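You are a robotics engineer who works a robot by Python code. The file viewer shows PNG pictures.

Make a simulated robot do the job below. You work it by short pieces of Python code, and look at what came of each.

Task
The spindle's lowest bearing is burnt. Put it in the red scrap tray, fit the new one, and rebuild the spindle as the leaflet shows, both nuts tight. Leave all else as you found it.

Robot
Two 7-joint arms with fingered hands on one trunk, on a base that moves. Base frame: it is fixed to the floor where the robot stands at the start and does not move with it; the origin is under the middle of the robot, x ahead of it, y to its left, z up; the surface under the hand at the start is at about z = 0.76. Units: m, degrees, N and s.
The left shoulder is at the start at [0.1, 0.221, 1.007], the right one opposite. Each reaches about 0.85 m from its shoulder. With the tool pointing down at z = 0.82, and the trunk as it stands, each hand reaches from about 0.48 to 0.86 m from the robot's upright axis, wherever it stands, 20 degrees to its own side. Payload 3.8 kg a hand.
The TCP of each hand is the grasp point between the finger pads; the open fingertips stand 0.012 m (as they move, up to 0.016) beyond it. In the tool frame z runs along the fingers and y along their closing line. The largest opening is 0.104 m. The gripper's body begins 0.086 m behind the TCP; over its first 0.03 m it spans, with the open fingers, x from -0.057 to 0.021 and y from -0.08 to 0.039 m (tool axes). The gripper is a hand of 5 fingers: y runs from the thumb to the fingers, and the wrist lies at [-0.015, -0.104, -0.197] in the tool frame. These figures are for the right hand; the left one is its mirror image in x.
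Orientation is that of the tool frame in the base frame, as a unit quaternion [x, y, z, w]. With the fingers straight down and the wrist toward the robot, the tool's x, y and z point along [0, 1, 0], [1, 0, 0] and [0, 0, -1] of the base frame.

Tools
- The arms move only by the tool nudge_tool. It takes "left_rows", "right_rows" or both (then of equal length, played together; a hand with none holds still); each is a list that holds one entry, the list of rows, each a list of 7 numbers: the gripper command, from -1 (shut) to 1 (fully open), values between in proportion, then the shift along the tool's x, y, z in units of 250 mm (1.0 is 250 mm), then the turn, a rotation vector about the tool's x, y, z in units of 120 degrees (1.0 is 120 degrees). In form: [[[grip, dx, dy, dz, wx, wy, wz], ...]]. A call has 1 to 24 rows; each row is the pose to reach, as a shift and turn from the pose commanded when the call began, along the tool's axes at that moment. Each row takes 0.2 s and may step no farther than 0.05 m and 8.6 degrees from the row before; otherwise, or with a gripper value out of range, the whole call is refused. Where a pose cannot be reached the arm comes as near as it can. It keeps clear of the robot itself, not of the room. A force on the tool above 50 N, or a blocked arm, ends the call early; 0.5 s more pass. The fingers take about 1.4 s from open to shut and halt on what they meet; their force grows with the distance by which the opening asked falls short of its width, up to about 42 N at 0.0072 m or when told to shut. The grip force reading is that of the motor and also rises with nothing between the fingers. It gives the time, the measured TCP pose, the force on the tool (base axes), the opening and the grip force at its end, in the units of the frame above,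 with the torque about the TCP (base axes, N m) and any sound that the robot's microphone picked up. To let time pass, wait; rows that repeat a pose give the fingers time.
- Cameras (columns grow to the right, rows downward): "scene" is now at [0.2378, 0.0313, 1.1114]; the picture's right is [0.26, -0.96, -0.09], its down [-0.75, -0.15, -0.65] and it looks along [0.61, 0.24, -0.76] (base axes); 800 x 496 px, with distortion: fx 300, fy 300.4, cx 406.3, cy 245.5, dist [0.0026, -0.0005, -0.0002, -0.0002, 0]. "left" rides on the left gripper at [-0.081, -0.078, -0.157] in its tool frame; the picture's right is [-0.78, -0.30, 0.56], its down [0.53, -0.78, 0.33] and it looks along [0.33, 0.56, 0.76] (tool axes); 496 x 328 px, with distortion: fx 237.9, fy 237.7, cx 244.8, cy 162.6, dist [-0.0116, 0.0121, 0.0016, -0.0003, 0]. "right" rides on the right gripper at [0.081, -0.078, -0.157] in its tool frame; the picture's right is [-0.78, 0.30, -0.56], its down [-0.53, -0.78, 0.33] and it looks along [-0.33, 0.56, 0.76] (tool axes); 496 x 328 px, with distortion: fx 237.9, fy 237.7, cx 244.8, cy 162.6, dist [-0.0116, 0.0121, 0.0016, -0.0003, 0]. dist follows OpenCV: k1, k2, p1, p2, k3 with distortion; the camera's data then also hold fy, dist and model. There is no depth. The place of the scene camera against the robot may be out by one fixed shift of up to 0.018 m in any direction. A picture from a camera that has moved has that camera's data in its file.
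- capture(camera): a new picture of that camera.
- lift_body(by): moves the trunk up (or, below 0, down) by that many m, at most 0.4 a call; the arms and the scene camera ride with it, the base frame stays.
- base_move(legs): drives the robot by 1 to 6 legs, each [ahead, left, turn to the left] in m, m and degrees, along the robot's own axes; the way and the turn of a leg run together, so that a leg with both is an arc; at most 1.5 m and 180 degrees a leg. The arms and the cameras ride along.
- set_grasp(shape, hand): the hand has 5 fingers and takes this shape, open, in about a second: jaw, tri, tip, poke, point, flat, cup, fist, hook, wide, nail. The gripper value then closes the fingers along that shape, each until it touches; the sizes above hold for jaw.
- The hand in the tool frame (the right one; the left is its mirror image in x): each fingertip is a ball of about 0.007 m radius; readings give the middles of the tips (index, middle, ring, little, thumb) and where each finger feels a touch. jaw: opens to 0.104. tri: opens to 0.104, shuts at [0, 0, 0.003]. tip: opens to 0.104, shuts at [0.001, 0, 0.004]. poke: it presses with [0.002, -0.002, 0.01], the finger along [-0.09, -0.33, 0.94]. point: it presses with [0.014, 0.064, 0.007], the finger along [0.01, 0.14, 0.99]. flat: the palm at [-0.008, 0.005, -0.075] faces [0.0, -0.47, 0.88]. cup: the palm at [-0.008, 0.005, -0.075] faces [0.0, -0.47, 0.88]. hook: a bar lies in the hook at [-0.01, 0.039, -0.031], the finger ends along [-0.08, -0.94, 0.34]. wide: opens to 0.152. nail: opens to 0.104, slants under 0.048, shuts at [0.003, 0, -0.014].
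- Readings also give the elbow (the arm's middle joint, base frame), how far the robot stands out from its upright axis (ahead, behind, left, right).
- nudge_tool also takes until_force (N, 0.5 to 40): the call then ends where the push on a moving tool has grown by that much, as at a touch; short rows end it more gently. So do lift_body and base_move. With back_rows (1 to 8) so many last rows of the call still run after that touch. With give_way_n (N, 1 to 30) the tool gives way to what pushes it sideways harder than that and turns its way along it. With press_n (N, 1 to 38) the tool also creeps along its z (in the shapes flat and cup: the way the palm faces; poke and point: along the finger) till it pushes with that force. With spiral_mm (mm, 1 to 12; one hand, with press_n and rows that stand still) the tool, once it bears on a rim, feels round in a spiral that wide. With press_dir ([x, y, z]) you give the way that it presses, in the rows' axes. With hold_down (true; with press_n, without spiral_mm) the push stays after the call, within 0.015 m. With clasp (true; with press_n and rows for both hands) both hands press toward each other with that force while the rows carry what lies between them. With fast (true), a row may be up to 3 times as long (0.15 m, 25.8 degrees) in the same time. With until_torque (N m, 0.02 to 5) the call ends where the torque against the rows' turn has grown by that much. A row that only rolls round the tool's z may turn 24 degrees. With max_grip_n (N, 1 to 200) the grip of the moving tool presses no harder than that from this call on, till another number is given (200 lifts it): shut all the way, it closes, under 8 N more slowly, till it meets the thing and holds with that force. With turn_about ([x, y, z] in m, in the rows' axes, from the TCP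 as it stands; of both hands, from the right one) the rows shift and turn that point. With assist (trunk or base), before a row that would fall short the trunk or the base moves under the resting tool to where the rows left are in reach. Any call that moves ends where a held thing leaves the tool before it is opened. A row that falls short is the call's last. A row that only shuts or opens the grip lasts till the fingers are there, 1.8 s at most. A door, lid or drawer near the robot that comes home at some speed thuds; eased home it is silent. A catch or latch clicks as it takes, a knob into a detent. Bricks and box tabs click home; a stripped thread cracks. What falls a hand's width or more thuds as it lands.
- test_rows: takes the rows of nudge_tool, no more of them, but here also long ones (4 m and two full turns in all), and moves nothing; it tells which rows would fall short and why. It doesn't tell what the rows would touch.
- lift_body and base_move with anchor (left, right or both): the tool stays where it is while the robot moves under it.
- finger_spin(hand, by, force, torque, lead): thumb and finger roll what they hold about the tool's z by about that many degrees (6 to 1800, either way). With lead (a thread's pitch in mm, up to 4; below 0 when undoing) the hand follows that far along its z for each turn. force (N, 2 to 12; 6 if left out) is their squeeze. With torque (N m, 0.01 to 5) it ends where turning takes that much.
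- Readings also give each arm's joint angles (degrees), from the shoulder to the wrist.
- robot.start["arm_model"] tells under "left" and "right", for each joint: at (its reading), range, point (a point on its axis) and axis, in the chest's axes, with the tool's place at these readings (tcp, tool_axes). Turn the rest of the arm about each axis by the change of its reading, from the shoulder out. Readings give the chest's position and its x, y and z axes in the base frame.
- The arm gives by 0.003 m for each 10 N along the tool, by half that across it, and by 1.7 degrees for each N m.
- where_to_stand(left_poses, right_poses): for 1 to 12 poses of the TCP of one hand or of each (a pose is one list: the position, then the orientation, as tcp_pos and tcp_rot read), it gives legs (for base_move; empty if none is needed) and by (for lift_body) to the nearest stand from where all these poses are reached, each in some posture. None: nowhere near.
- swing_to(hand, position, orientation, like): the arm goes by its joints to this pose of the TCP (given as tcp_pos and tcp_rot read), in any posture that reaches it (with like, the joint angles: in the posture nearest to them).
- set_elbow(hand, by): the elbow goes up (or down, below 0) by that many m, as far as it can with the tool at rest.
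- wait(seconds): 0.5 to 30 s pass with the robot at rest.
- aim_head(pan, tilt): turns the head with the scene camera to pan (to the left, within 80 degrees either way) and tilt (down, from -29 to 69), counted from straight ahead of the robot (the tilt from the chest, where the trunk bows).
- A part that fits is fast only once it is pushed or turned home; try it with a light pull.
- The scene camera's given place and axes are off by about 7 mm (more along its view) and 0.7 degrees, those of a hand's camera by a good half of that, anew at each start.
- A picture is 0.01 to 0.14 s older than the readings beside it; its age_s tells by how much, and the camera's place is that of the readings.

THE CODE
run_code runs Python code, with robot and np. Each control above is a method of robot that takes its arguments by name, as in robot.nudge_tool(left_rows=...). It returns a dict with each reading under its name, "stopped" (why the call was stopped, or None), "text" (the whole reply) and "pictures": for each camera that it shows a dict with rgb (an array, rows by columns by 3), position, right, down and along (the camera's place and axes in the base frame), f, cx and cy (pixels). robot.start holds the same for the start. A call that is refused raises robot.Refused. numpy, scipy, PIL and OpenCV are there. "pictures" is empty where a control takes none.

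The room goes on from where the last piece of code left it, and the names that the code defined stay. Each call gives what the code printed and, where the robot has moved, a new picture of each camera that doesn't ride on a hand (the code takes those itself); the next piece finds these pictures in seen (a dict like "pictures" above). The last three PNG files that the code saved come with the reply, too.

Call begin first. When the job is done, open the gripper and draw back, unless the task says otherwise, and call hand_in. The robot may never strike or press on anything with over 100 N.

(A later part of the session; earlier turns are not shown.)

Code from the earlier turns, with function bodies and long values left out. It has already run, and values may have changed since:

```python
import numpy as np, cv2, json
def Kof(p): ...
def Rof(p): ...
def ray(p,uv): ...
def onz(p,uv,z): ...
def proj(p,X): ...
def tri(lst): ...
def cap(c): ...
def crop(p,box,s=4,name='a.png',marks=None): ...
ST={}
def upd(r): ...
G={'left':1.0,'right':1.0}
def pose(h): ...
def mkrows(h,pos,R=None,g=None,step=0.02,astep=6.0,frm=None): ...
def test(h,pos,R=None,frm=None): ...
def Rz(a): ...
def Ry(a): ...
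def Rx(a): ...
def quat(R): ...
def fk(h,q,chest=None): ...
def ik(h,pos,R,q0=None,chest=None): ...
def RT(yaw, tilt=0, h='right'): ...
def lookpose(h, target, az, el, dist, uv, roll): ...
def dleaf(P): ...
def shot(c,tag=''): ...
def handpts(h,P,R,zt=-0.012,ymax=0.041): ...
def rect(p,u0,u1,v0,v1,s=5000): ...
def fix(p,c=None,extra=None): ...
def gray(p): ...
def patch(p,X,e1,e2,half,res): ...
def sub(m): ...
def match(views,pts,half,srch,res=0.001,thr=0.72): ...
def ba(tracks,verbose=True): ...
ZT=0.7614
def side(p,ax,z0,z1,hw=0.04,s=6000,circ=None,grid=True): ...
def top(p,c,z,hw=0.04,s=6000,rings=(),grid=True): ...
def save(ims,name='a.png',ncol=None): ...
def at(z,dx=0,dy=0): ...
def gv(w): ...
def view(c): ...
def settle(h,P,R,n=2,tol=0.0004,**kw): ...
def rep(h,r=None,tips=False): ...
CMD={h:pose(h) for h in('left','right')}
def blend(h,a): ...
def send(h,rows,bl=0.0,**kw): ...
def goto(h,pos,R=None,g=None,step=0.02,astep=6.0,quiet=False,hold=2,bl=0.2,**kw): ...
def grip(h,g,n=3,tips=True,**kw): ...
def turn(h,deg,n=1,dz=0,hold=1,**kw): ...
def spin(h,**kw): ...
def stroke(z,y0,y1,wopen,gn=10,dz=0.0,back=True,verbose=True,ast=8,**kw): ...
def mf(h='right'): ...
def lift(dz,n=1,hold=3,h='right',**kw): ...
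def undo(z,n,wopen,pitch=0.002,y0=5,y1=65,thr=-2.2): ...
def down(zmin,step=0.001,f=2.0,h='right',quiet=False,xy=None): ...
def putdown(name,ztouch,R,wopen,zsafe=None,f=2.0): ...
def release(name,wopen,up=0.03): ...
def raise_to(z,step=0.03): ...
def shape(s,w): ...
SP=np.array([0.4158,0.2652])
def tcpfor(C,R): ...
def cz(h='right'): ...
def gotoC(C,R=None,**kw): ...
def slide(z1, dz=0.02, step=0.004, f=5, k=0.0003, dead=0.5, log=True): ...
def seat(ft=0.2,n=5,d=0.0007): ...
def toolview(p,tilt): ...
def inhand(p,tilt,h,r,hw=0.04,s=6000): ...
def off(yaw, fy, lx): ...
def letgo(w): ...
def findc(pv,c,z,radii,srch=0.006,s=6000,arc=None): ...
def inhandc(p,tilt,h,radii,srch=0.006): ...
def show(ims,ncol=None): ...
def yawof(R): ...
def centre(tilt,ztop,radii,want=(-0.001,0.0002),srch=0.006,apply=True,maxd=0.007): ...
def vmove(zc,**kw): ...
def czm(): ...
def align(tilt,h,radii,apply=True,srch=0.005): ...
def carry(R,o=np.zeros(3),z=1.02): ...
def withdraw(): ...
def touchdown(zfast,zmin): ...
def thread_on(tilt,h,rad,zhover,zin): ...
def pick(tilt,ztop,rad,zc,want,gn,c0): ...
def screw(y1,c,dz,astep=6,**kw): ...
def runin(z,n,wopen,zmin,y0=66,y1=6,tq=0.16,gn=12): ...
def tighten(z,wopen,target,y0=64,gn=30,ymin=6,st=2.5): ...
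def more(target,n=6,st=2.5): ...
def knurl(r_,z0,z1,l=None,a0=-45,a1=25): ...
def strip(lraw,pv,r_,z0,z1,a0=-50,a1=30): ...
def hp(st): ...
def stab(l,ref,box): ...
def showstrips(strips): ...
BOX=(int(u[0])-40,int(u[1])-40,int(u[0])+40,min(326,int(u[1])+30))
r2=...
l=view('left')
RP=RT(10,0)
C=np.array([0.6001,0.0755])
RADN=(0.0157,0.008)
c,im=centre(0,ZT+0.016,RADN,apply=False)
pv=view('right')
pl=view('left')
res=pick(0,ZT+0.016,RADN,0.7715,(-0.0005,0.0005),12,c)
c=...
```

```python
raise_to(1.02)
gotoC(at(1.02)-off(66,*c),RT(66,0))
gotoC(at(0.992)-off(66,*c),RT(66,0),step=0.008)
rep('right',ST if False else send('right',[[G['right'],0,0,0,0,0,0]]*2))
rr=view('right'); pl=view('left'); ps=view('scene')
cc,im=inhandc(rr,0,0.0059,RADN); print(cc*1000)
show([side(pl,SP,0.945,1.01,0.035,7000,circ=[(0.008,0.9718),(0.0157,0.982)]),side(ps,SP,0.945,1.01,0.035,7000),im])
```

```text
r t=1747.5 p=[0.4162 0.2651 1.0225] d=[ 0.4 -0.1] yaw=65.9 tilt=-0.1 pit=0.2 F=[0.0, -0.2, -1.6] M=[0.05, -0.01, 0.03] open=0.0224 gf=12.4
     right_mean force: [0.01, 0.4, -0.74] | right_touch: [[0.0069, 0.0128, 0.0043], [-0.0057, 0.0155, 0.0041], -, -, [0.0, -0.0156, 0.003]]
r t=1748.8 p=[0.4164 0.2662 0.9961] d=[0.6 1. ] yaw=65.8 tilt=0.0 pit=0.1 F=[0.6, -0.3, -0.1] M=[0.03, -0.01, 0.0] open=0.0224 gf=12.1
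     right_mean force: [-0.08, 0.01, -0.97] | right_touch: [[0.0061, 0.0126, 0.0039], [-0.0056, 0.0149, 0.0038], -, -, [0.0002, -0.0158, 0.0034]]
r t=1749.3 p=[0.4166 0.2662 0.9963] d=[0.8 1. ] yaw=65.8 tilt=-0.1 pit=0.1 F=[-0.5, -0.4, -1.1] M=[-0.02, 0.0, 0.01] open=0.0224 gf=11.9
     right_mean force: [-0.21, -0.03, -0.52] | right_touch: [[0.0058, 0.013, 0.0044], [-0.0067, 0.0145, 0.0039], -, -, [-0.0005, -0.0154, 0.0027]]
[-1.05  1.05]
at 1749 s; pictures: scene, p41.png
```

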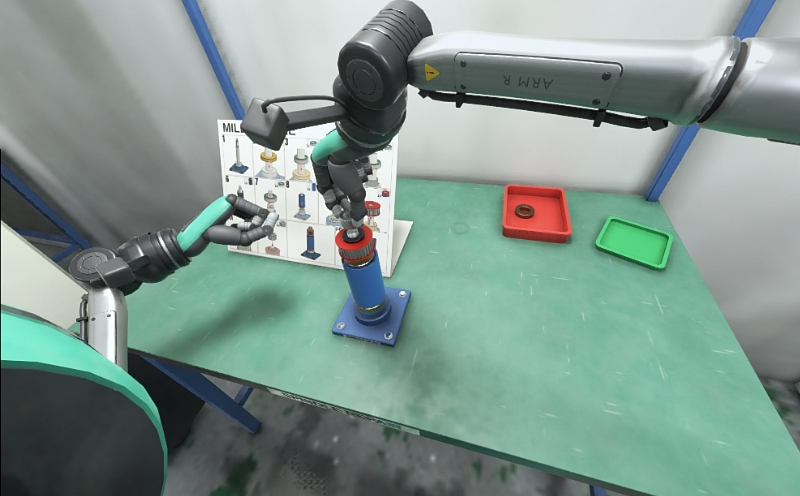

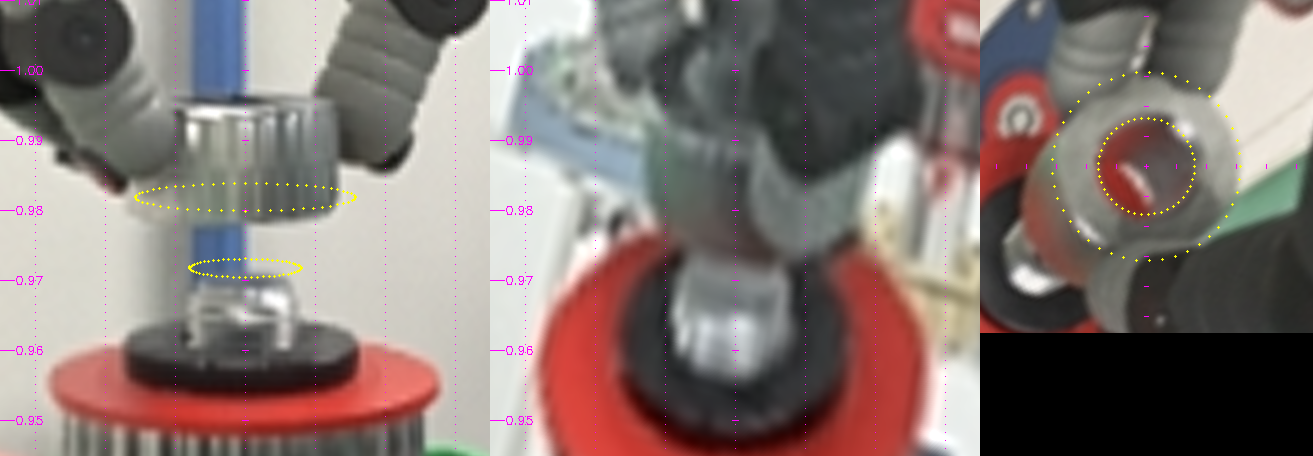

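```python
e=1.7*np.array([0.67,0.74,0])+3.2*np.array([0.68,-0.73,0])
P=CMD['right'][0]-0.7*e/1000; P[2]-=0.006
goto('right',P,step=0.002,bl=0,until_force=2)
def look2(z0=0.945,z1=1.005):
    pl=view('left'); ps=view('scene')
    show([side(pl,SP,z0,z1,0.03,9000),side(ps,SP,z0,z1,0.03,9000)])
look2()
```

```text
r t=1750.7 p=[0.4159 0.2664 0.9903] d=[0.1 1.2] yaw=65.8 tilt=0.0 pit=0.1 F=[0.6, 0.0, -1.1] M=[0.02, 0.0, -0.02] open=0.0228 gf=11.9
     right_mean force: [-0.12, 0.14, -0.55] | right_touch: [[0.0067, 0.0132, 0.0037], [-0.0063, 0.0135, 0.0041], -, -, [-0.0003, -0.0149, 0.0031]]
at 1751 s; pictures: scene, p42.png
```

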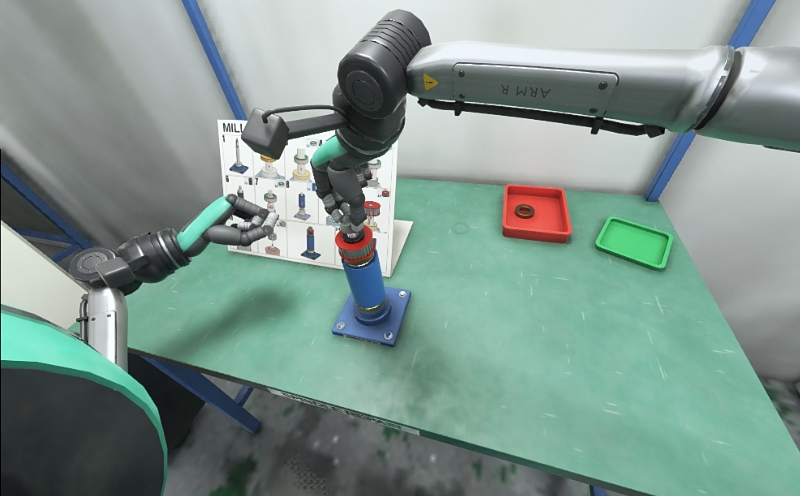

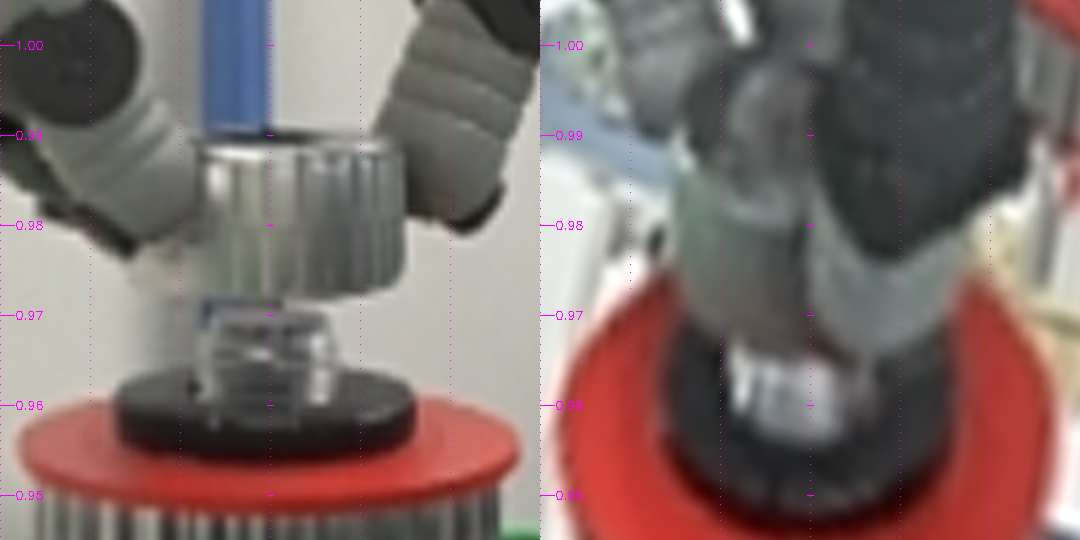

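```python
P=CMD['right'][0]-0.0004*np.array([0.68,-0.73,0])
goto('right',P,bl=0,quiet=True)
r=down(0.979,step=0.0007,f=2.0)
print(r['stopped'])
r=send('right',[[G['right'],0,0,0,0,0,0]]*3); rep('right',r)
look2()
```

```text
r t=1753.9 p=[0.415  0.2657 0.9851] d=[-0.8  0.5] yaw=65.8 tilt=0.0 pit=0.1 F=[-1.3, -0.5, -0.7] M=[0.02, -0.01, 0.02] open=0.0239 gf=11.9 STOP=stopped in row 10 (right hand): the force on the tool changed by as much as was asked; the commanded pose now lies on the row's line, as far along as the tool got
     right_touch: [[0.0066, 0.013, 0.0045], [-0.0057, 0.0129, 0.0031], -, -, [0.0002, -0.0159, 0.0026]] | stopped in row 10 (right hand): the force on the tool changed by as much as was asked; the commanded pose now lies on the row's line, as far along as the tool got
stopped in row 10 (right hand): the force on the tool changed by as much as was asked; the commanded pose now lies on the row's line, as far along as the tool got
r t=1754.5 p=[0.4151 0.2657 0.9851] d=[-0.7  0.5] yaw=65.8 tilt=0.0 pit=0.1 F=[-2.5, -2.1, -1.0] M=[-0.05, 0.0, -0.02] open=0.0241 gf=11.5
     right_mean force: [-1.93, -0.67, -1.58] | right_touch: [[0.0071, 0.0128, 0.0042], [-0.0059, 0.0142, 0.0038], -, -, [0.0011, -0.0164, 0.0034]]
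at 1755 s; pictures: scene, p43.png
```

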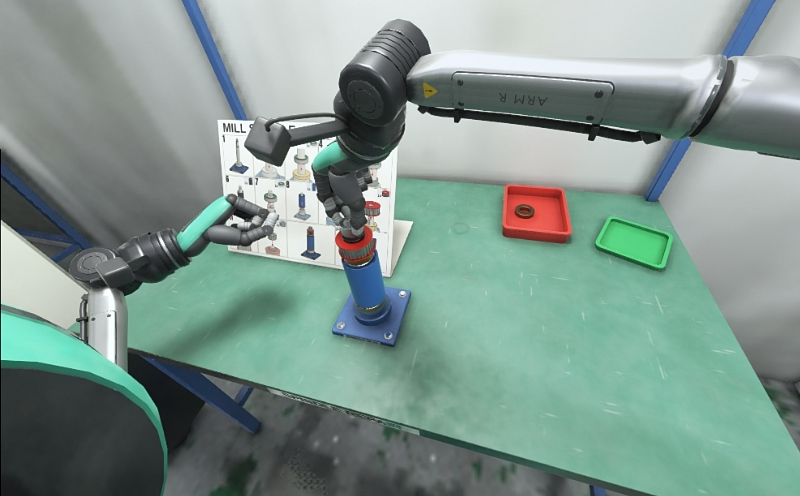

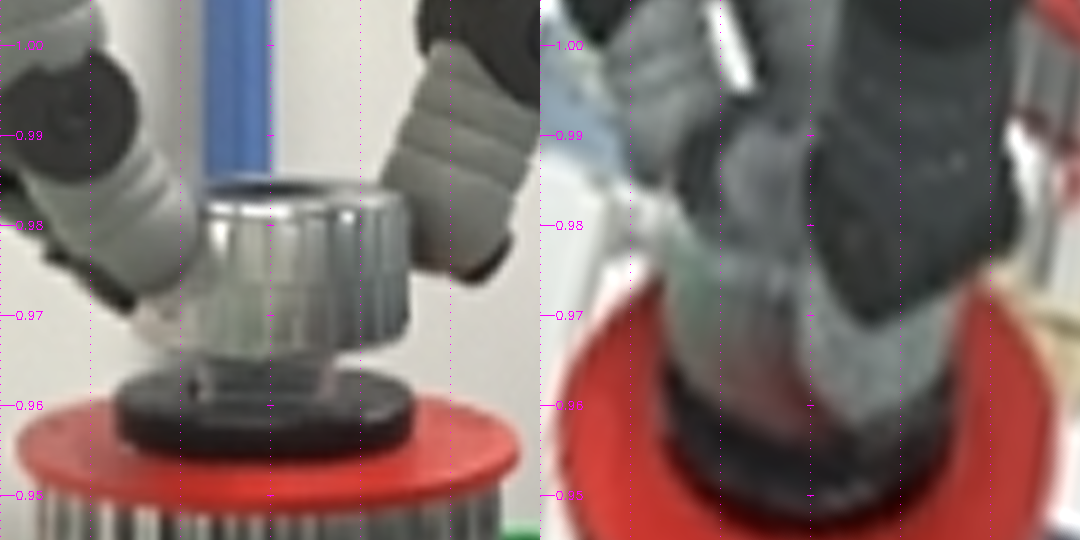

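```python
P=CMD['right'][0]+np.array([-0.0004,-0.0001,0])
goto('right',P,bl=0,hold=3)
for k in range(4):
    r=lift(-0.0007); print(np.round(pose('right')[0],4),mf(),ST['right_moment'])
    if mf()[2]>1.5: break
look2()
```

```text
r t=1755.4 p=[0.4151 0.2656 0.9852] d=[-0.7  0.4] yaw=65.8 tilt=0.0 pit=0.1 F=[-2.1, -0.6, -2.2] M=[0.01, 0.01, -0.04] open=0.0241 gf=11.7
     right_mean force: [-2.46, -1.2, -1.7] | right_touch: [[0.0065, 0.0125, 0.0044], [-0.0053, 0.0135, 0.0026], -, -, [0.0005, -0.0158, 0.0027]]
[0.4149 0.2656 0.9849] [-1.9  -0.72 -0.27] [0.0, 0.06, -0.05]
[0.4147 0.2656 0.9849] [-1.25 -0.4   0.09] [-0.02, 0.04, -0.02]
[0.4145 0.2655 0.9847] [-0.62 -0.78  2.78] [0.03, 0.01, -0.02]
at 1758 s; pictures: scene, p44.png
```

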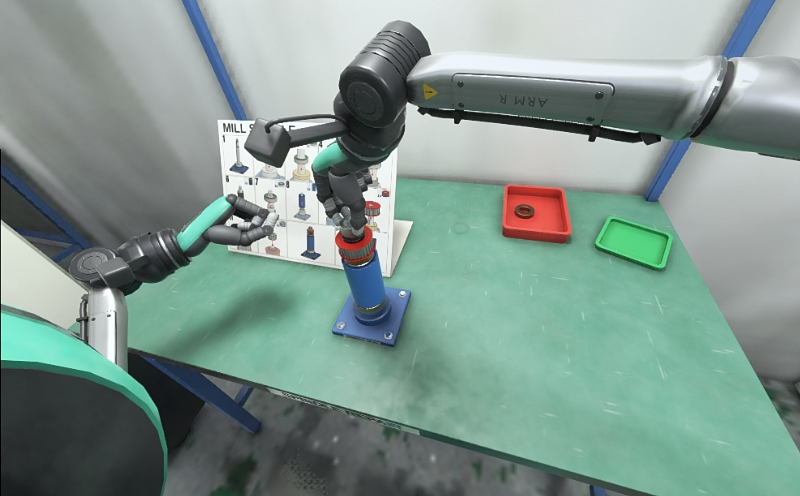

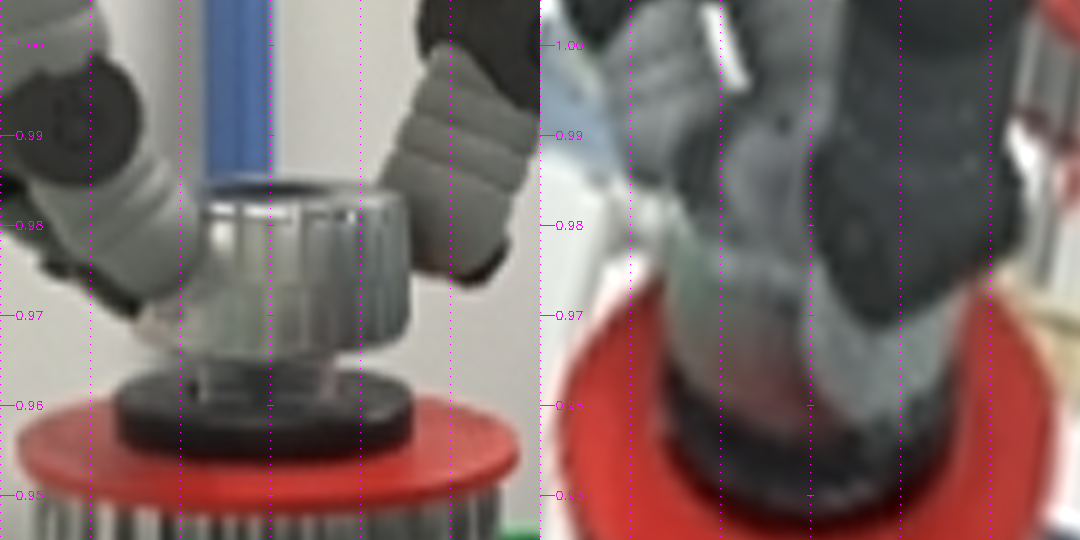

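```python
lift(0.0005)
r=screw(6,np.array([-0.0005,0.0005]),-0.0004,astep=5,until_torque=0.2)
r=lift(0.002); print('pull',np.round(pose('right')[0],4),mf())
r=lift(0.002); print('pull',np.round(pose('right')[0],4),mf())
look2()
```

```text
r t=1762.1 p=[0.414  0.2656 0.9832] d=[-1.8  0.4] yaw=6.3 tilt=-0.3 pit=0.2 F=[-1.0, 2.8, 1.3] M=[-0.01, 0.04, 0.02] open=0.0239 gf=11.6
     right_mean force: [-1.23, 2.07, 1.05] | right_touch: [[0.0065, 0.0133, 0.0036], [-0.0059, 0.0142, 0.0022], -, -, [0.001, -0.0151, 0.0034]]
pull [0.414  0.2655 0.9834] [-1.61  2.38 -0.3 ]
pull [0.4135 0.2663 0.9851] [-0.64  2.44 -4.35]
at 1764 s; pictures: scene, p45.png
```

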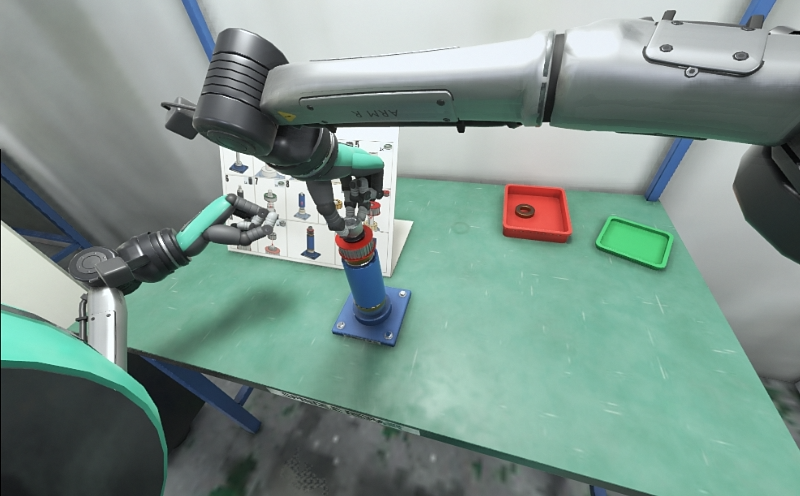

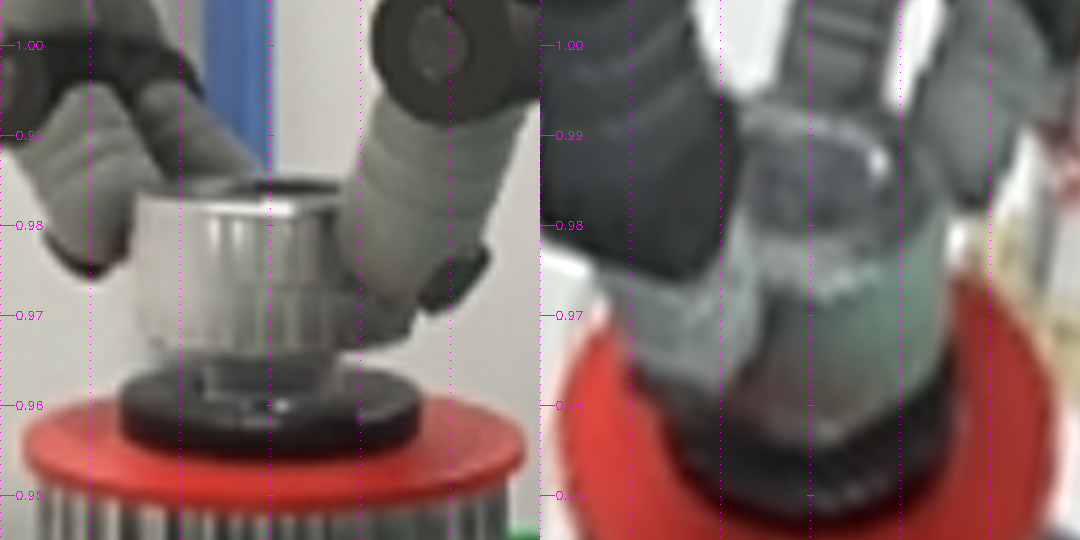

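```python
lift(-0.003); letgo(0.044)
print(at(0.983))
z,stt=runin(0.9832,9,0.044,0.9765)
print(z,stt)
look2()
```

```text
r t=1766.8 p=[0.4136 0.2663 0.9837] d=[-2.2  1.1] yaw=6.3 tilt=-0.3 pit=0.2 F=[0.5, -0.5, -0.4] M=[-0.01, 0.03, -0.03] open=0.0436 gf=0.0
     right_mean force: [0.05, 0.32, 0.06]
[0.4158 0.2652 0.983 ]
0 0.9832 yaw 6.2 F [-2.63 -1.91  0.78] M [0.0, 0.04, 0.04] 
1 0.9829 yaw 6.0 F [-0.27 -3.32 -0.2 ] M [0.04, 0.01, 0.01] 
2 0.9826 yaw 6.6 F [-1.14 -1.06  0.03] M [0.0, -0.01, 0.03] 
3 0.9822 yaw 6.5 F [0.17 0.38 2.17] M [0.01, 0.03, 0.05] 
4 0.9819 yaw 6.1 F [-1.22 -1.32 -0.2 ] M [0.0, 0.01, 0.04] 
5 0.9816 yaw 6.3 F [-1.25 -0.47  0.24] M [0.01, 0.01, 0.05] 
6 0.9813 yaw 5.8 F [ 0.04 -3.35 -0.15] M [-0.02, -0.02, 0.04] 
7 0.981 yaw 6.1 F [-3.66 -2.01  0.97] M [0.05, -0.01, 0.06] 
8 0.9806 yaw 6.2 F [-1.27 -0.66  0.44] M [0.02, 0.02, 0.02] 
0.9803200000000001 on
at 1837 s; pictures: scene, p46.png
```

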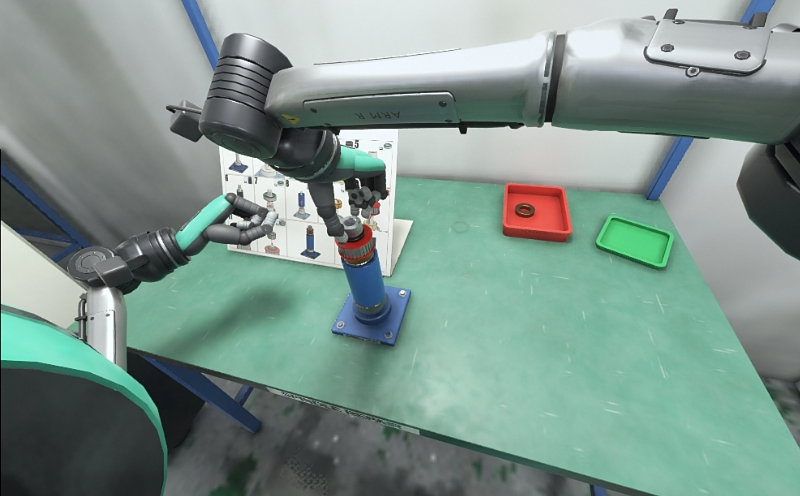

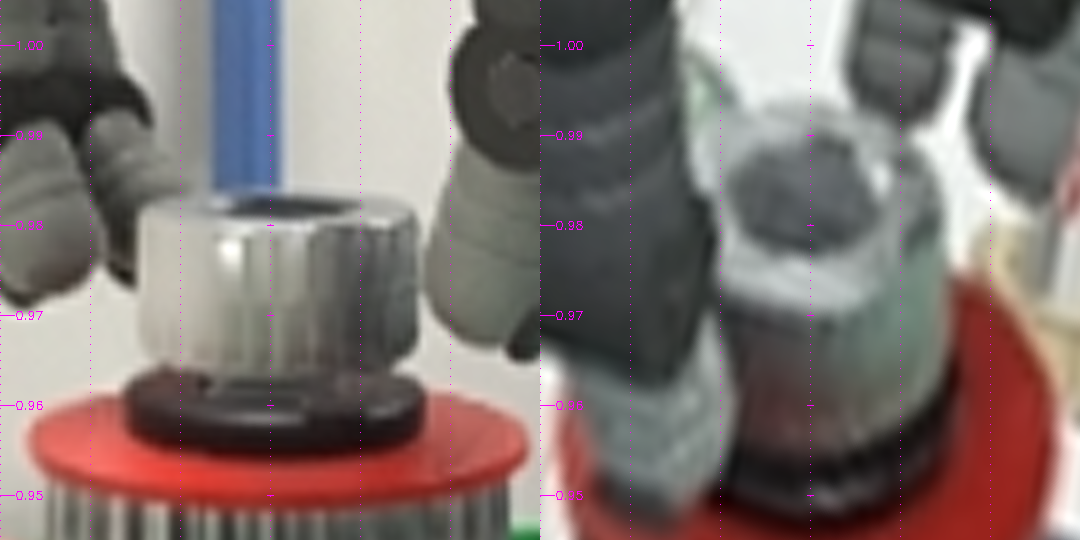

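```python
z,stt=runin(0.9806,10,0.044,0.9765)
print(z,stt)
look2()
```

```text
0 0.9806 yaw 6.1 F [-1.84 -1.03  0.01] M [-0.01, -0.01, -0.03] 
1 0.9803 yaw 5.8 F [-1.89  1.78  0.36] M [0.01, 0.01, 0.04] 
2 0.98 yaw 5.9 F [-2.41 -1.13  0.14] M [-0.03, 0.01, 0.06] 
3 0.9796 yaw 6.0 F [0.31 0.62 0.33] M [0.0, -0.01, 0.0] 
4 0.9793 yaw 6.0 F [-0.96 -0.25  0.73] M [-0.02, 0.02, 0.0] 
5 0.979 yaw 6.0 F [-2.78 -2.28  0.81] M [0.01, 0.05, 0.01] 
6 0.9787 yaw 6.2 F [-3.41 -1.64 -0.23] M [0.01, 0.04, 0.03] 
7 0.9784 yaw 6.0 F [-0.51 -0.29  0.51] M [0.01, 0.0, 0.03] 
8 0.978 yaw 6.2 F [0.1  1.74 0.23] M [0.01, 0.0, 0.02] 
9 0.9777 yaw 6.2 F [-1.31 -0.31  0.2 ] M [0.02, -0.03, 0.05] 
0.9774000000000002 on
at 1918 s; pictures: scene, p47.png
```

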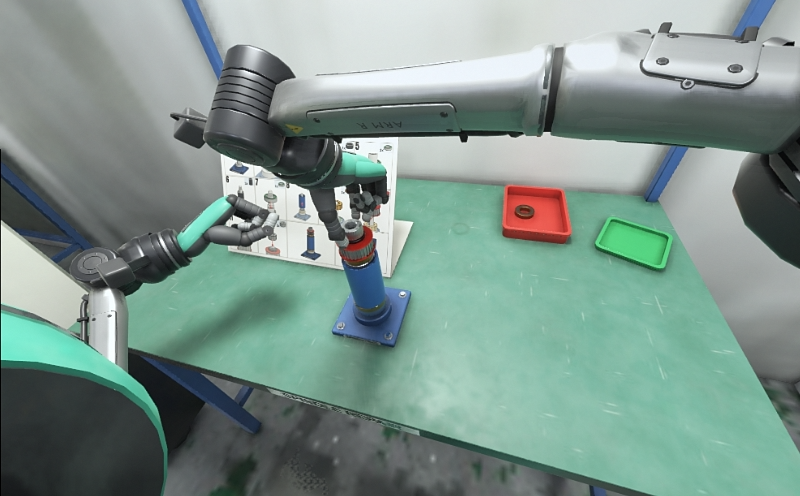

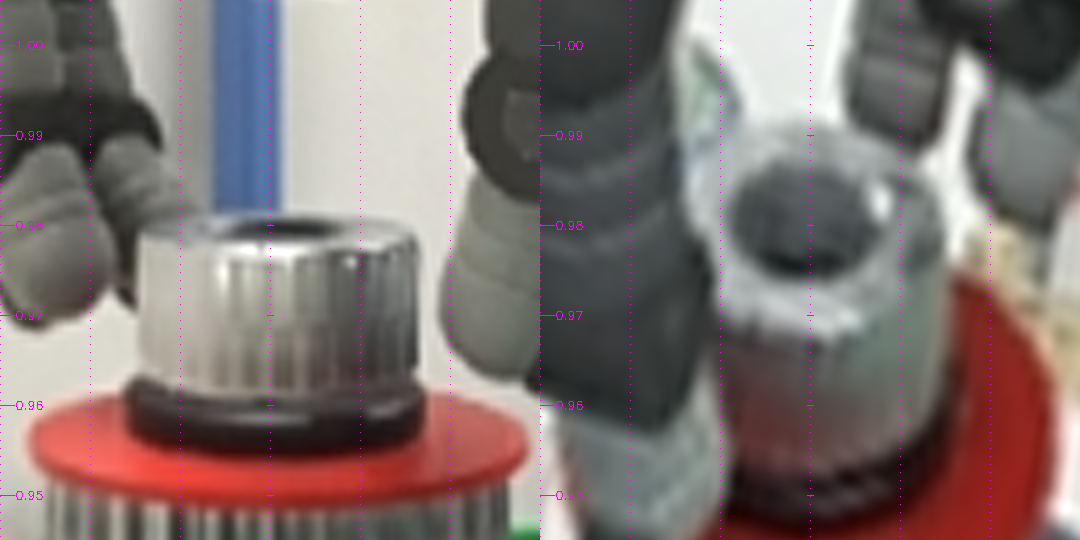

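```python
z,stt=runin(0.9778,12,0.044,0.9762)
print(z,stt)
look2()
```

```text
0 0.9778 yaw 5.8 F [-2.68  0.83  0.68] M [-0.01, -0.02, -0.03] 
1 0.9775 yaw 6.1 F [-1.19 -0.67  0.23] M [0.02, 0.04, 0.05] 
2 0.9772 yaw 6.2 F [-1.42 -0.16  0.08] M [0.02, 0.0, 0.03] 
3 0.9768 yaw 6.2 F [-0.76 -0.93  0.97] M [-0.01, 0.0, 0.04] 
4 0.9765 yaw 20.8 F [0.19 0.24 0.24] M [-0.01, -0.01, 0.17] stopped in row 8 (right hand): the torque grew by the amount asked; th
0.97652 stop
at 1958 s; pictures: scene, p48.png
```

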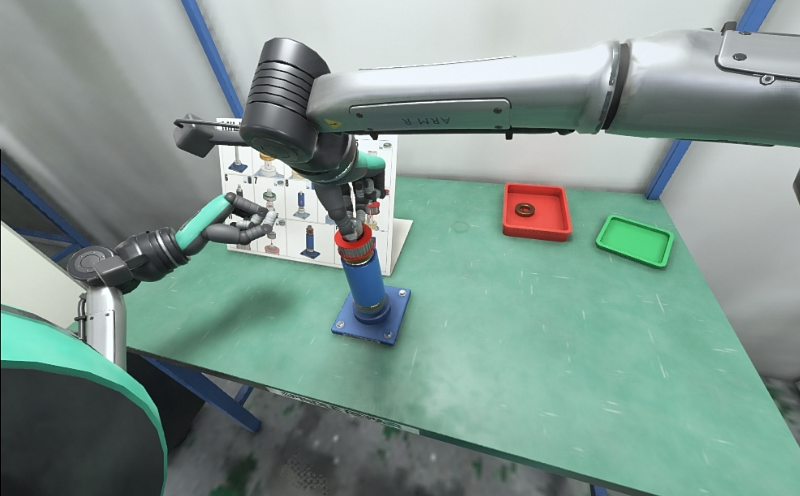

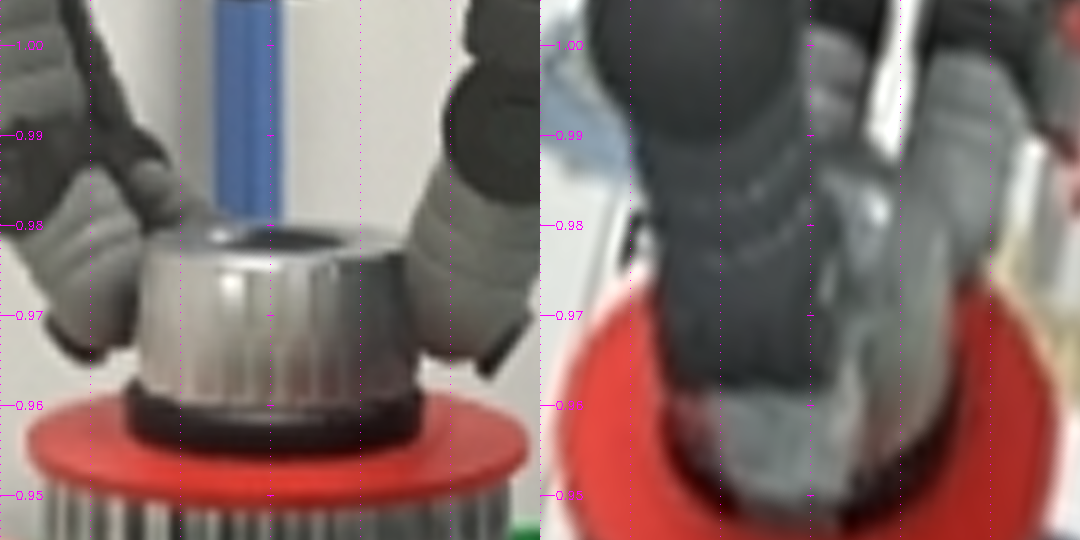

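```python
print(BOX)
turn('right',-4); letgo(0.044)
goto('right',at(0.9762),RT(52,0),astep=6,quiet=True,bl=0.3)
goto('right',at(0.9762),RT(52,0),quiet=True,bl=0.3)
grip('right',-1,max_grip_n=30,n=4)
ref=cap('left'); pv=view('left')
def tstep(n,target,st=2.5):
    for k in range(n):
        r=turn('right',st,hold=2); m=[ST['right_moment'][2]]; tx=r['text']
        for j in range(2): r2=send('right',[[G['right'],0,0,0,0,0,0]]*2); m.append(ST['right_moment'][2]); tx+='\n'+r2['text']
        t=ST.get('right_touch'); snd=[l for l in tx.split('\n') if 'sound' in l or 'heard' in l or 'crack' in l]
        l=cap('left'); LS.append(l)
        print(len(LS)-1,round(yawof(pose('right')[1]),1),'Mz',m,'F',mf(),t[0],t[4],snd,r['stopped'] or '')
        if np.median(m)>=target or r['stopped'] or snd: break
LS=[ref]
tstep(12,0.42)
def strips_(r_=0.0157,z0=0.964,z1=0.973,a0=-30,a1=50): return showstrips([strip(stab(l,ref,BOX),pv,r_,z0,z1,a0,a1) for l in LS])
show([strips_()])
```

```text
(343, 245, 423, 315)
r t=1960.6 p=[0.4149 0.2646 0.9752] d=[-0.9 -0.6] yaw=24.5 tilt=0.0 pit=0.0 F=[0.2, 0.1, -0.2] M=[0.01, 0.04, -0.03] open=0.0447 gf=0.0
     right_mean force: [0.34, -0.96, -0.13]
r t=1964.9 p=[0.4166 0.2648 0.9771] d=[ 0.8 -0.4] yaw=51.9 tilt=-0.1 pit=-0.1 F=[1.2, -3.1, -0.3] M=[0.01, 0.0, -0.01] open=0.0216 gf=21.4
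     right_mean force: [0.42, -0.24, 0.1] | right_touch: [[0.008, 0.0137, 0.0041], [-0.0059, 0.0125, 0.0048], -, -, [0.0003, -0.0154, 0.0025]]
     tips=[0.01, 0.0176, 0.0036],[-0.0089, 0.0156, 0.0035],[-0.0012, -0.0193, 0.0029] J=[108.2, -7.3, -90.6, 83.6, -106.6, 61.5, -134.5]
1 49.5 Mz [0.07, 0.08, 0.12] F [ 0.41 -1.02  0.96] [0.0071, 0.014, 0.004] [-0.0009, -0.0149, 0.002] [] 
2 47.2 Mz [0.12, 0.14, 0.17] F [-1.41  0.15  1.33] [0.0062, 0.014, 0.0038] [-0.0005, -0.0151, 0.0024] [] 
3 44.6 Mz [0.21, 0.18, 0.23] F [-0.53  0.29  0.93] [0.006, 0.0141, 0.0037] [-0.001, -0.0147, 0.0021] [] 
4 42.4 Mz [0.25, 0.25, 0.23] F [-0.78 -0.28  0.47] [0.0061, 0.0138, 0.0042] [-0.0009, -0.0157, 0.0027] [] 
5 39.7 Mz [0.25, 0.22, 0.29] F [-0.49 -0.68  0.92] [0.0066, 0.0145, 0.0038] [-0.0006, -0.0152, 0.0022] [] 
6 37.1 Mz [0.26, 0.29, 0.27] F [-0.36  0.3   1.2 ] [0.0078, 0.0148, 0.0031] [-0.0005, -0.0153, 0.0025] [] 
7 35.1 Mz [0.26, 0.27, 0.28] F [-1.38  1.95  0.72] [0.0072, 0.014, 0.0044] [0.0017, -0.0145, 0.0019] [] 
8 32.4 Mz [0.27, 0.32, 0.16] F [-0.52 -0.01  0.8 ] [0.0076, 0.0138, 0.004] [0.0012, -0.0159, 0.0022] [] 
9 29.6 Mz [0.22, 0.19, 0.19] F [-2.47 -0.99  0.31] [0.0101, 0.0137, 0.003] [-0.0003, -0.015, 0.0023] [] 
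10 26.9 Mz [0.26, 0.05, 0.06] F [ 0.75 -2.51  0.91] [0.007, 0.014, 0.0041] [0.0017, -0.0146, 0.0029] [] 
11 24.3 Mz [0.09, 0.08, -0.02] F [-0.28 -2.69  0.25] [0.0088, 0.0138, 0.0032] [-0.0002, -0.0154, 0.0017] [] 
12 21.4 Mz [-0.05, -0.06, -0.03] F [-0.45 -2.86  0.17] [0.0091, 0.0141, 0.0034] [0.0004, -0.0146, 0.0026] []
at 1987 s; pictures: scene, p49.png
```

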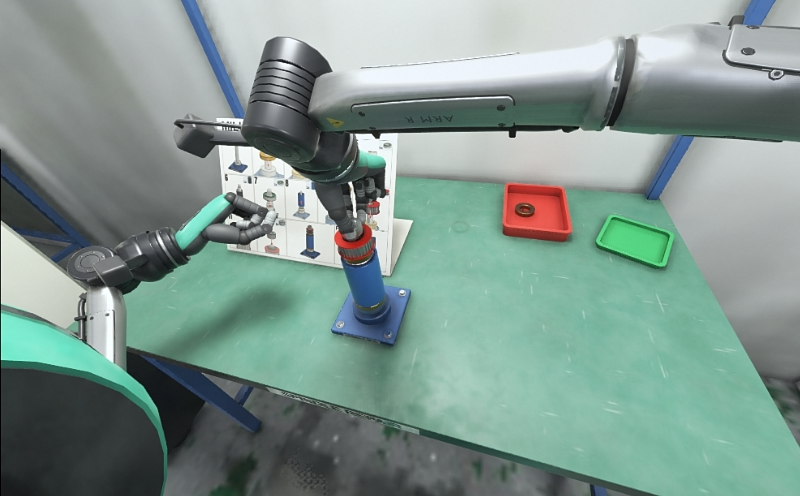

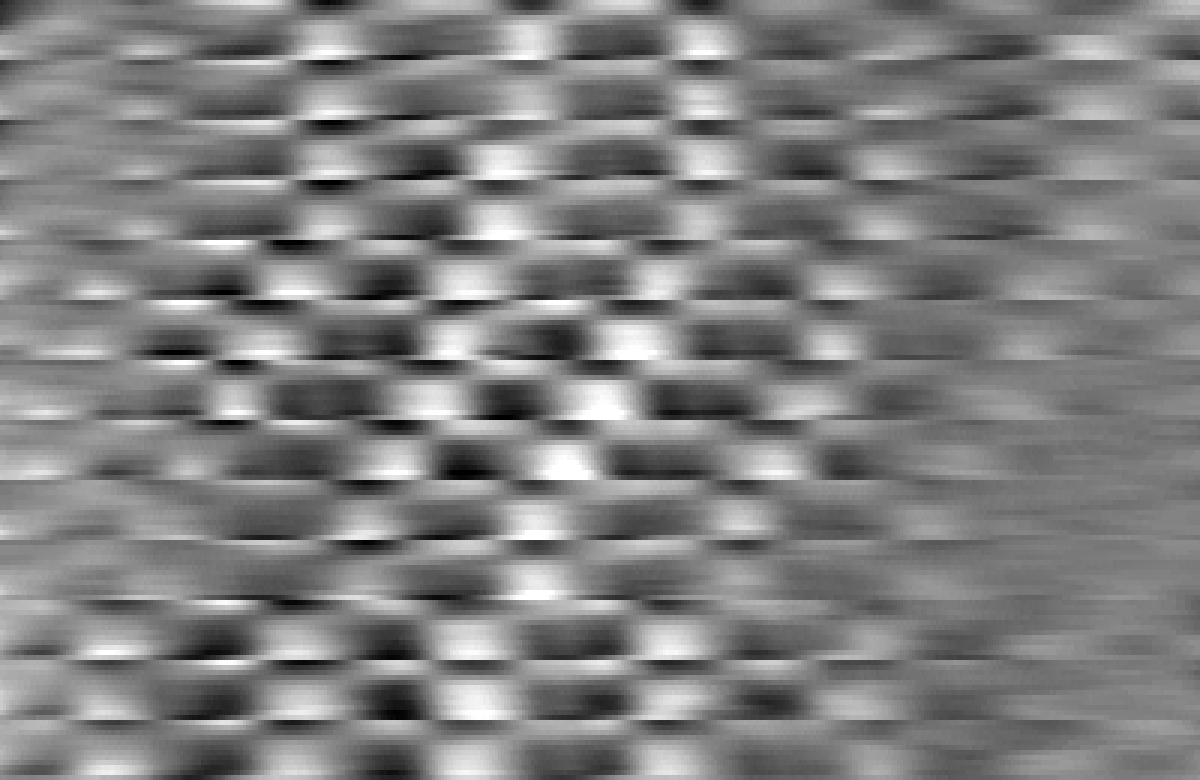

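```python
r=send('right',[[G['right'],0,0,0,0,0,0]]*2); print(r['text'])
letgo(0.044)
goto('right',at(0.9762),RT(52,0),astep=6,quiet=True,bl=0.3)
goto('right',at(0.9762),RT(52,0),quiet=True,bl=0.3)
grip('right',-1,max_grip_n=34,n=4)
grip('right',-1,n=4)
LS=[LS[-1],cap('left')]
tstep(8,0.45)
show([strips_()])
```

```text
clock: 1987.7
left_tcp_pos: [0.4041, 0.4066, 0.9363]
left_tcp_rot: [0.684, 0.558, 0.018, 0.469]
left_force: [0.3, 0.2, -0.5]
left_mean force: [-0.15, -0.32, -0.1]
left_moment: [0.02, -0.01, 0.02]
left_opening: 0.0
left_grasp_force: 0.1
left_shape: fist
left_fingertips: [[-0.0046, -0.0042, -0.0581], [0.0097, -0.007, -0.0567], [0.0254, -0.01, -0.0618], [0.0368, -0.01, -0.0679], [-0.0204, 0.0174, -0.0186]]
left_joint angles: [-3.9, 13.5, 54.4, 113.6, 100.0, -74.7, -32.9]
left_elbow: [0.0099, 0.3146, 0.8543]
right_tcp_pos: [0.4159, 0.2633, 0.9763]
right_tcp_rot: [0.563, 0.826, 0.0, 0.002]
right_force: [-0.3, -3.4, -0.1]
right_mean force: [-0.44, -3.23, -0.36]
right_moment: [-0.01, -0.05, -0.04]
right_opening: 0.0197
right_grasp_force: 29.8
right_shape: tri
right_fingertips: [[0.0094, 0.0182, 0.0035], [-0.0089, 0.015, 0.003], [-0.0254, -0.0045, -0.066], [-0.037, -0.0058, -0.0711], [-0.0013, -0.0194, 0.0014]]
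right_touch: [[0.0088, 0.0139, 0.0029], [-0.0062, 0.0122, 0.0054], -, -, [0.0, -0.0147, 0.0025]]
right_joint angles: [113.0, -15.0, -93.4, 81.0, -112.3, 76.5, -100.6]
right_elbow: [0.3221, -0.1152, 1.1929]
right joints allow a turn about the tool's z of: [20.0, -50.0]
trunk travel left (down, up): [-0.209, 0.248]
robot x, y, heading: [0.0002, -0.0017, -0.0]
stands out: [0.473, 0.316, 0.596, 0.301]
chest position: [0.0179, 0.0012, 1.1345]
chest axes: [[0.9869, 0.0, -0.1611], [0.0, 1.0, 0.0003], [0.1611, -0.0003, 0.9869]]
head pan, tilt: [25.1, 35.0]
r t=1989.5 p=[0.416  0.2657 0.9763] d=[0.2 0.5] yaw=21.6 tilt=-0.1 pit=0.1 F=[-0.5, 0.9, 0.3] M=[-0.03, 0.0, 0.01] open=0.0448 gf=0.1
     right_mean force: [0.26, -0.92, -0.36]
r t=1994.0 p=[0.4172 0.2635 0.9769] d=[ 1.4 -1.7] yaw=51.6 tilt=0.1 pit=-0.1 F=[4.1, -3.7, 0.6] M=[-0.02, -0.09, -0.14] open=0.0192 gf=34.4
     right_mean force: [1.5, -0.26, 0.13] | right_touch: [[0.0092, 0.0149, 0.0036], [-0.0017, 0.0136, 0.0068], -, -, [0.0016, -0.0147, 0.0028]]
     tips=[0.0104, 0.0178, 0.0044],[-0.0048, 0.0169, 0.0038],[0.0008, -0.0192, 0.0031] J=[108.6, -7.2, -90.9, 83.6, -106.1, 61.3, -134.0]
r t=1994.9 p=[0.4172 0.2635 0.9769] d=[ 1.4 -1.7] yaw=51.6 tilt=0.2 pit=-0.1 F=[4.4, -2.3, 0.5] M=[0.0, -0.01, -0.11] open=0.0191 gf=33.6
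     right_mean force: [4.26, -2.94, -0.01] | right_touch: [[0.0084, 0.0138, 0.0039], [-0.0014, 0.0145, 0.0075], -, -, [0.0021, -0.0148, 0.0028]]
     tips=[0.0104, 0.0178, 0.0044],[-0.0048, 0.0169, 0.0038],[0.0008, -0.0192, 0.0031] J=[108.6, -7.2, -90.9, 83.6, -106.1, 61.3, -134.0]
2 49.0 Mz [0.05, -0.07, -0.02] F [ 4.51 -8.61  1.44] [0.0092, 0.0161, 0.0042] [0.0028, -0.0146, 0.0023] [] 
3 46.7 Mz [-0.03, -0.22, -0.24] F [ 4.25 -8.78 -0.07] [0.0052, 0.0157, 0.004] [0.0003, -0.0141, 0.0018] [] 
4 43.9 Mz [0.01, 0.02, 0.0] F [11.72 11.99 -1.  ] [0.0087, 0.0033, 0.002] None [] stopped in row 3 (right hand): the held thing left the tool; the commanded pose is now the measured one
at 2002 s; pictures: scene, p50.png
```

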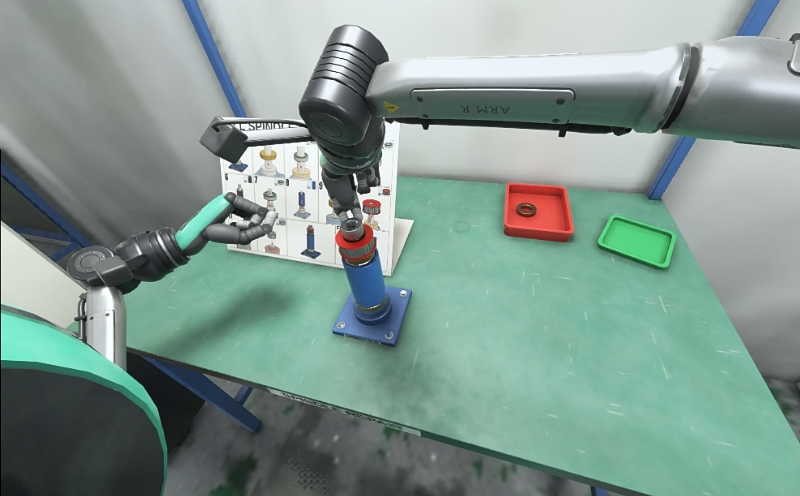

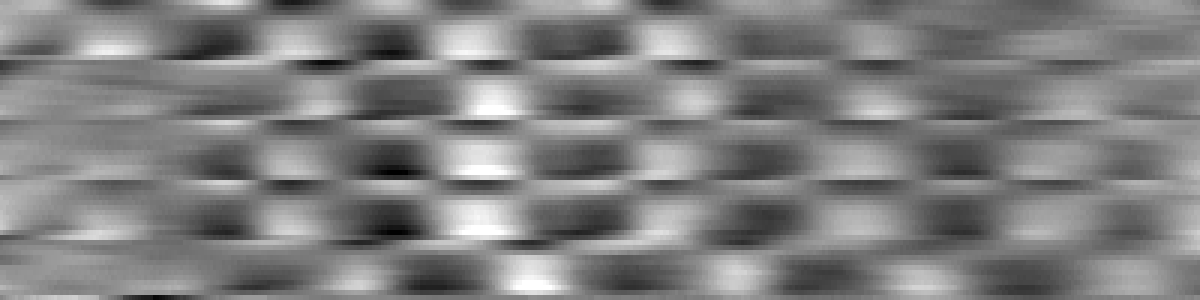

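```python
rep('right',r2 if 'r2' in globals() and False else send('right',[[G['right'],0,0,0,0,0,0]]*1),True)
print(pose('right'),CMD['right'])
pl=view('left'); ps=view('scene'); rr=view('right')
show([side(pl,SP,0.94,1.02,0.05,6000),side(ps,SP,0.94,1.02,0.05,6000),rr['rgb']])
```

```text
r t=2002.1 p=[0.4253 0.2716 0.9777] d=[9.5 6.4] yaw=43.9 tilt=-0.0 pit=0.5 F=[11.0, 11.8, -1.6] M=[0.04, -0.03, -0.02] open=0.0004 gf=33.9
     right_mean force: [11.72, 12.39, -1.13] | right_touch: [[0.0084, 0.0032, 0.0019], [-0.0058, 0.0003, 0.0059], -, -, -]
     tips=[0.0102, 0.006, 0.0033],[-0.0102, 0.004, 0.0029],[0.0022, 0.0202, -0.0107] J=[110.1, -9.4, -91.8, 82.1, -108.8, 63.8, -125.2]
(array([0.4253, 0.2716, 0.9777]), array([[-0.694 ,  0.7199,  0.0068],
       [ 0.72  ,  0.694 ,  0.0058],
       [-0.0006,  0.0089, -1.    ]])) (array([0.4247, 0.272 , 0.9768]), array([[-0.694 ,  0.7199,  0.006 ],
       [ 0.72  ,  0.694 ,  0.004 ],
       [-0.0013,  0.0071, -1.    ]]))
at 2002 s; pictures: scene, p51.png
```

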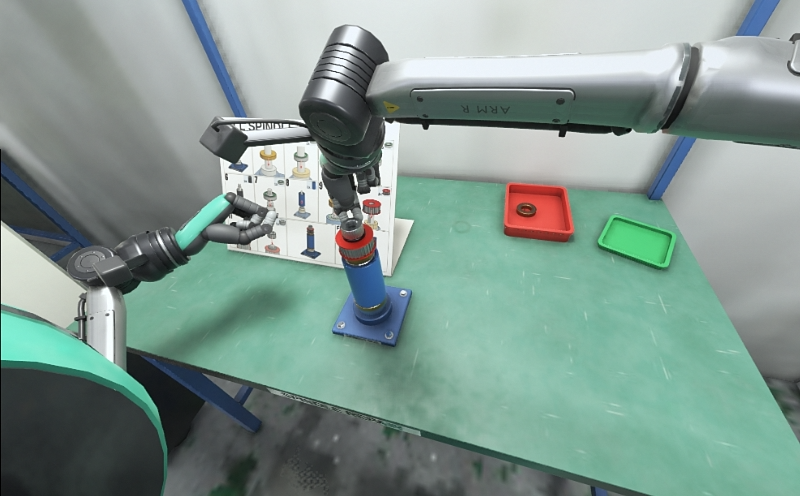

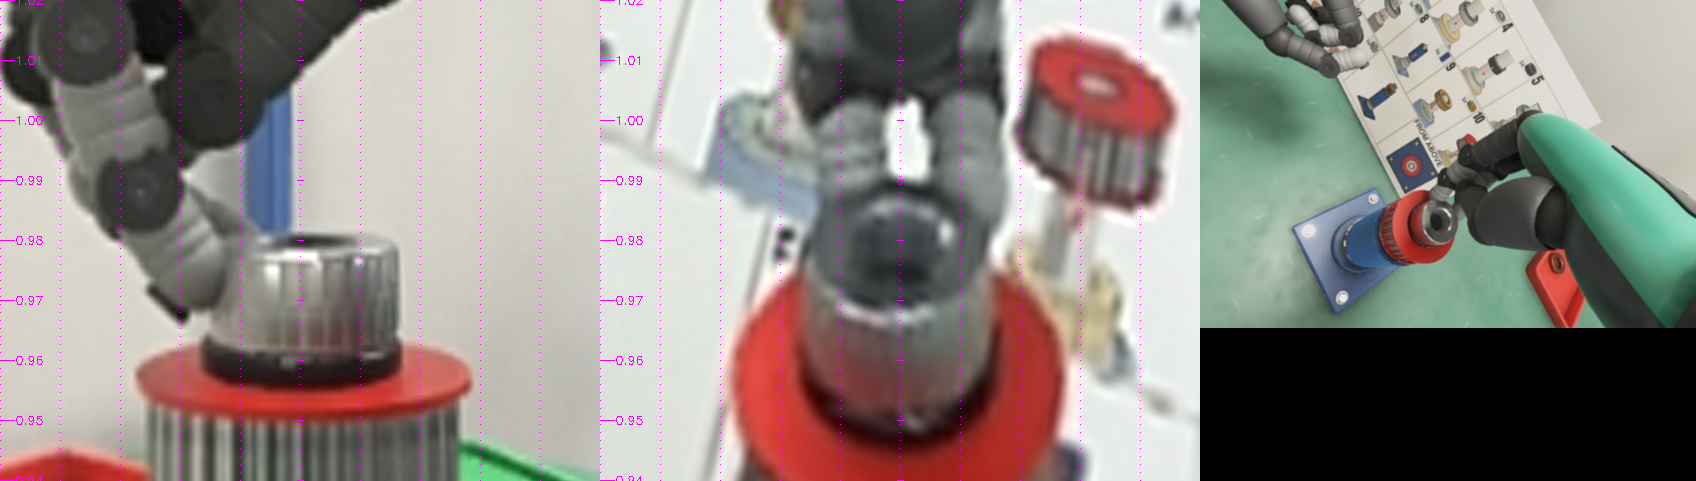

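```python
P=CMD['right'][0]+np.array([0.72,0.694,0])*0.006
goto('right',P,step=0.002,bl=0)
P=CMD['right'][0]+np.array([0,0,0.025])
goto('right',P,step=0.005,bl=0)
letgo(0.044)
grip('right',gv(0.044),n=2)
pl=view('left'); ps=view('scene')
LS.append(cap('left'))
show([side(pl,SP,0.94,1.02,0.05,6000),side(ps,SP,0.94,1.02,0.05,6000)]); show([strips_()])
```

```text
r t=2003.4 p=[0.4259 0.2729 0.9769] d=[10.1  7.7] yaw=43.9 tilt=-0.1 pit=0.2 F=[5.3, 5.8, -2.5] M=[0.02, -0.03, 0.0] open=0.0004 gf=33.7
     right_mean force: [5.96, 5.91, -1.6] | right_touch: [[0.0079, 0.0029, 0.0017], [-0.0065, -0.0012, 0.0039], -, -, -]
r t=2004.9 p=[0.424  0.2707 1.0026] d=[8.2 5.5] yaw=44.1 tilt=-0.1 pit=0.0 F=[-0.4, -0.3, 0.1] M=[-0.03, 0.01, -0.01] open=0.0004 gf=34.4
     right_mean force: [-0.23, -0.28, 0.11]
r t=2006.7 p=[0.424  0.2708 1.0024] d=[8.2 5.6] yaw=44.1 tilt=-0.1 pit=0.0 F=[-0.5, 0.0, 0.0] M=[0.0, -0.03, -0.01] open=0.0433 gf=0.0
     right_mean force: [0.07, 0.0, -0.1]
r t=2007.2 p=[0.424  0.2708 1.0024] d=[8.2 5.6] yaw=44.1 tilt=-0.1 pit=0.0 F=[0.2, -0.4, 0.9] M=[0.0, 0.0, -0.02] open=0.0433 gf=0.0
     right_mean force: [-0.02, 0.16, -0.59]
     tips=[0.0086, 0.0297, 0.0041],[-0.0093, 0.0291, 0.0039],[-0.0003, -0.0299, 0.0032] J=[111.9, -10.2, -89.6, 79.9, -106.0, 65.8, -127.7]
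at 2007 s; pictures: scene, p52.png, p53.png
```

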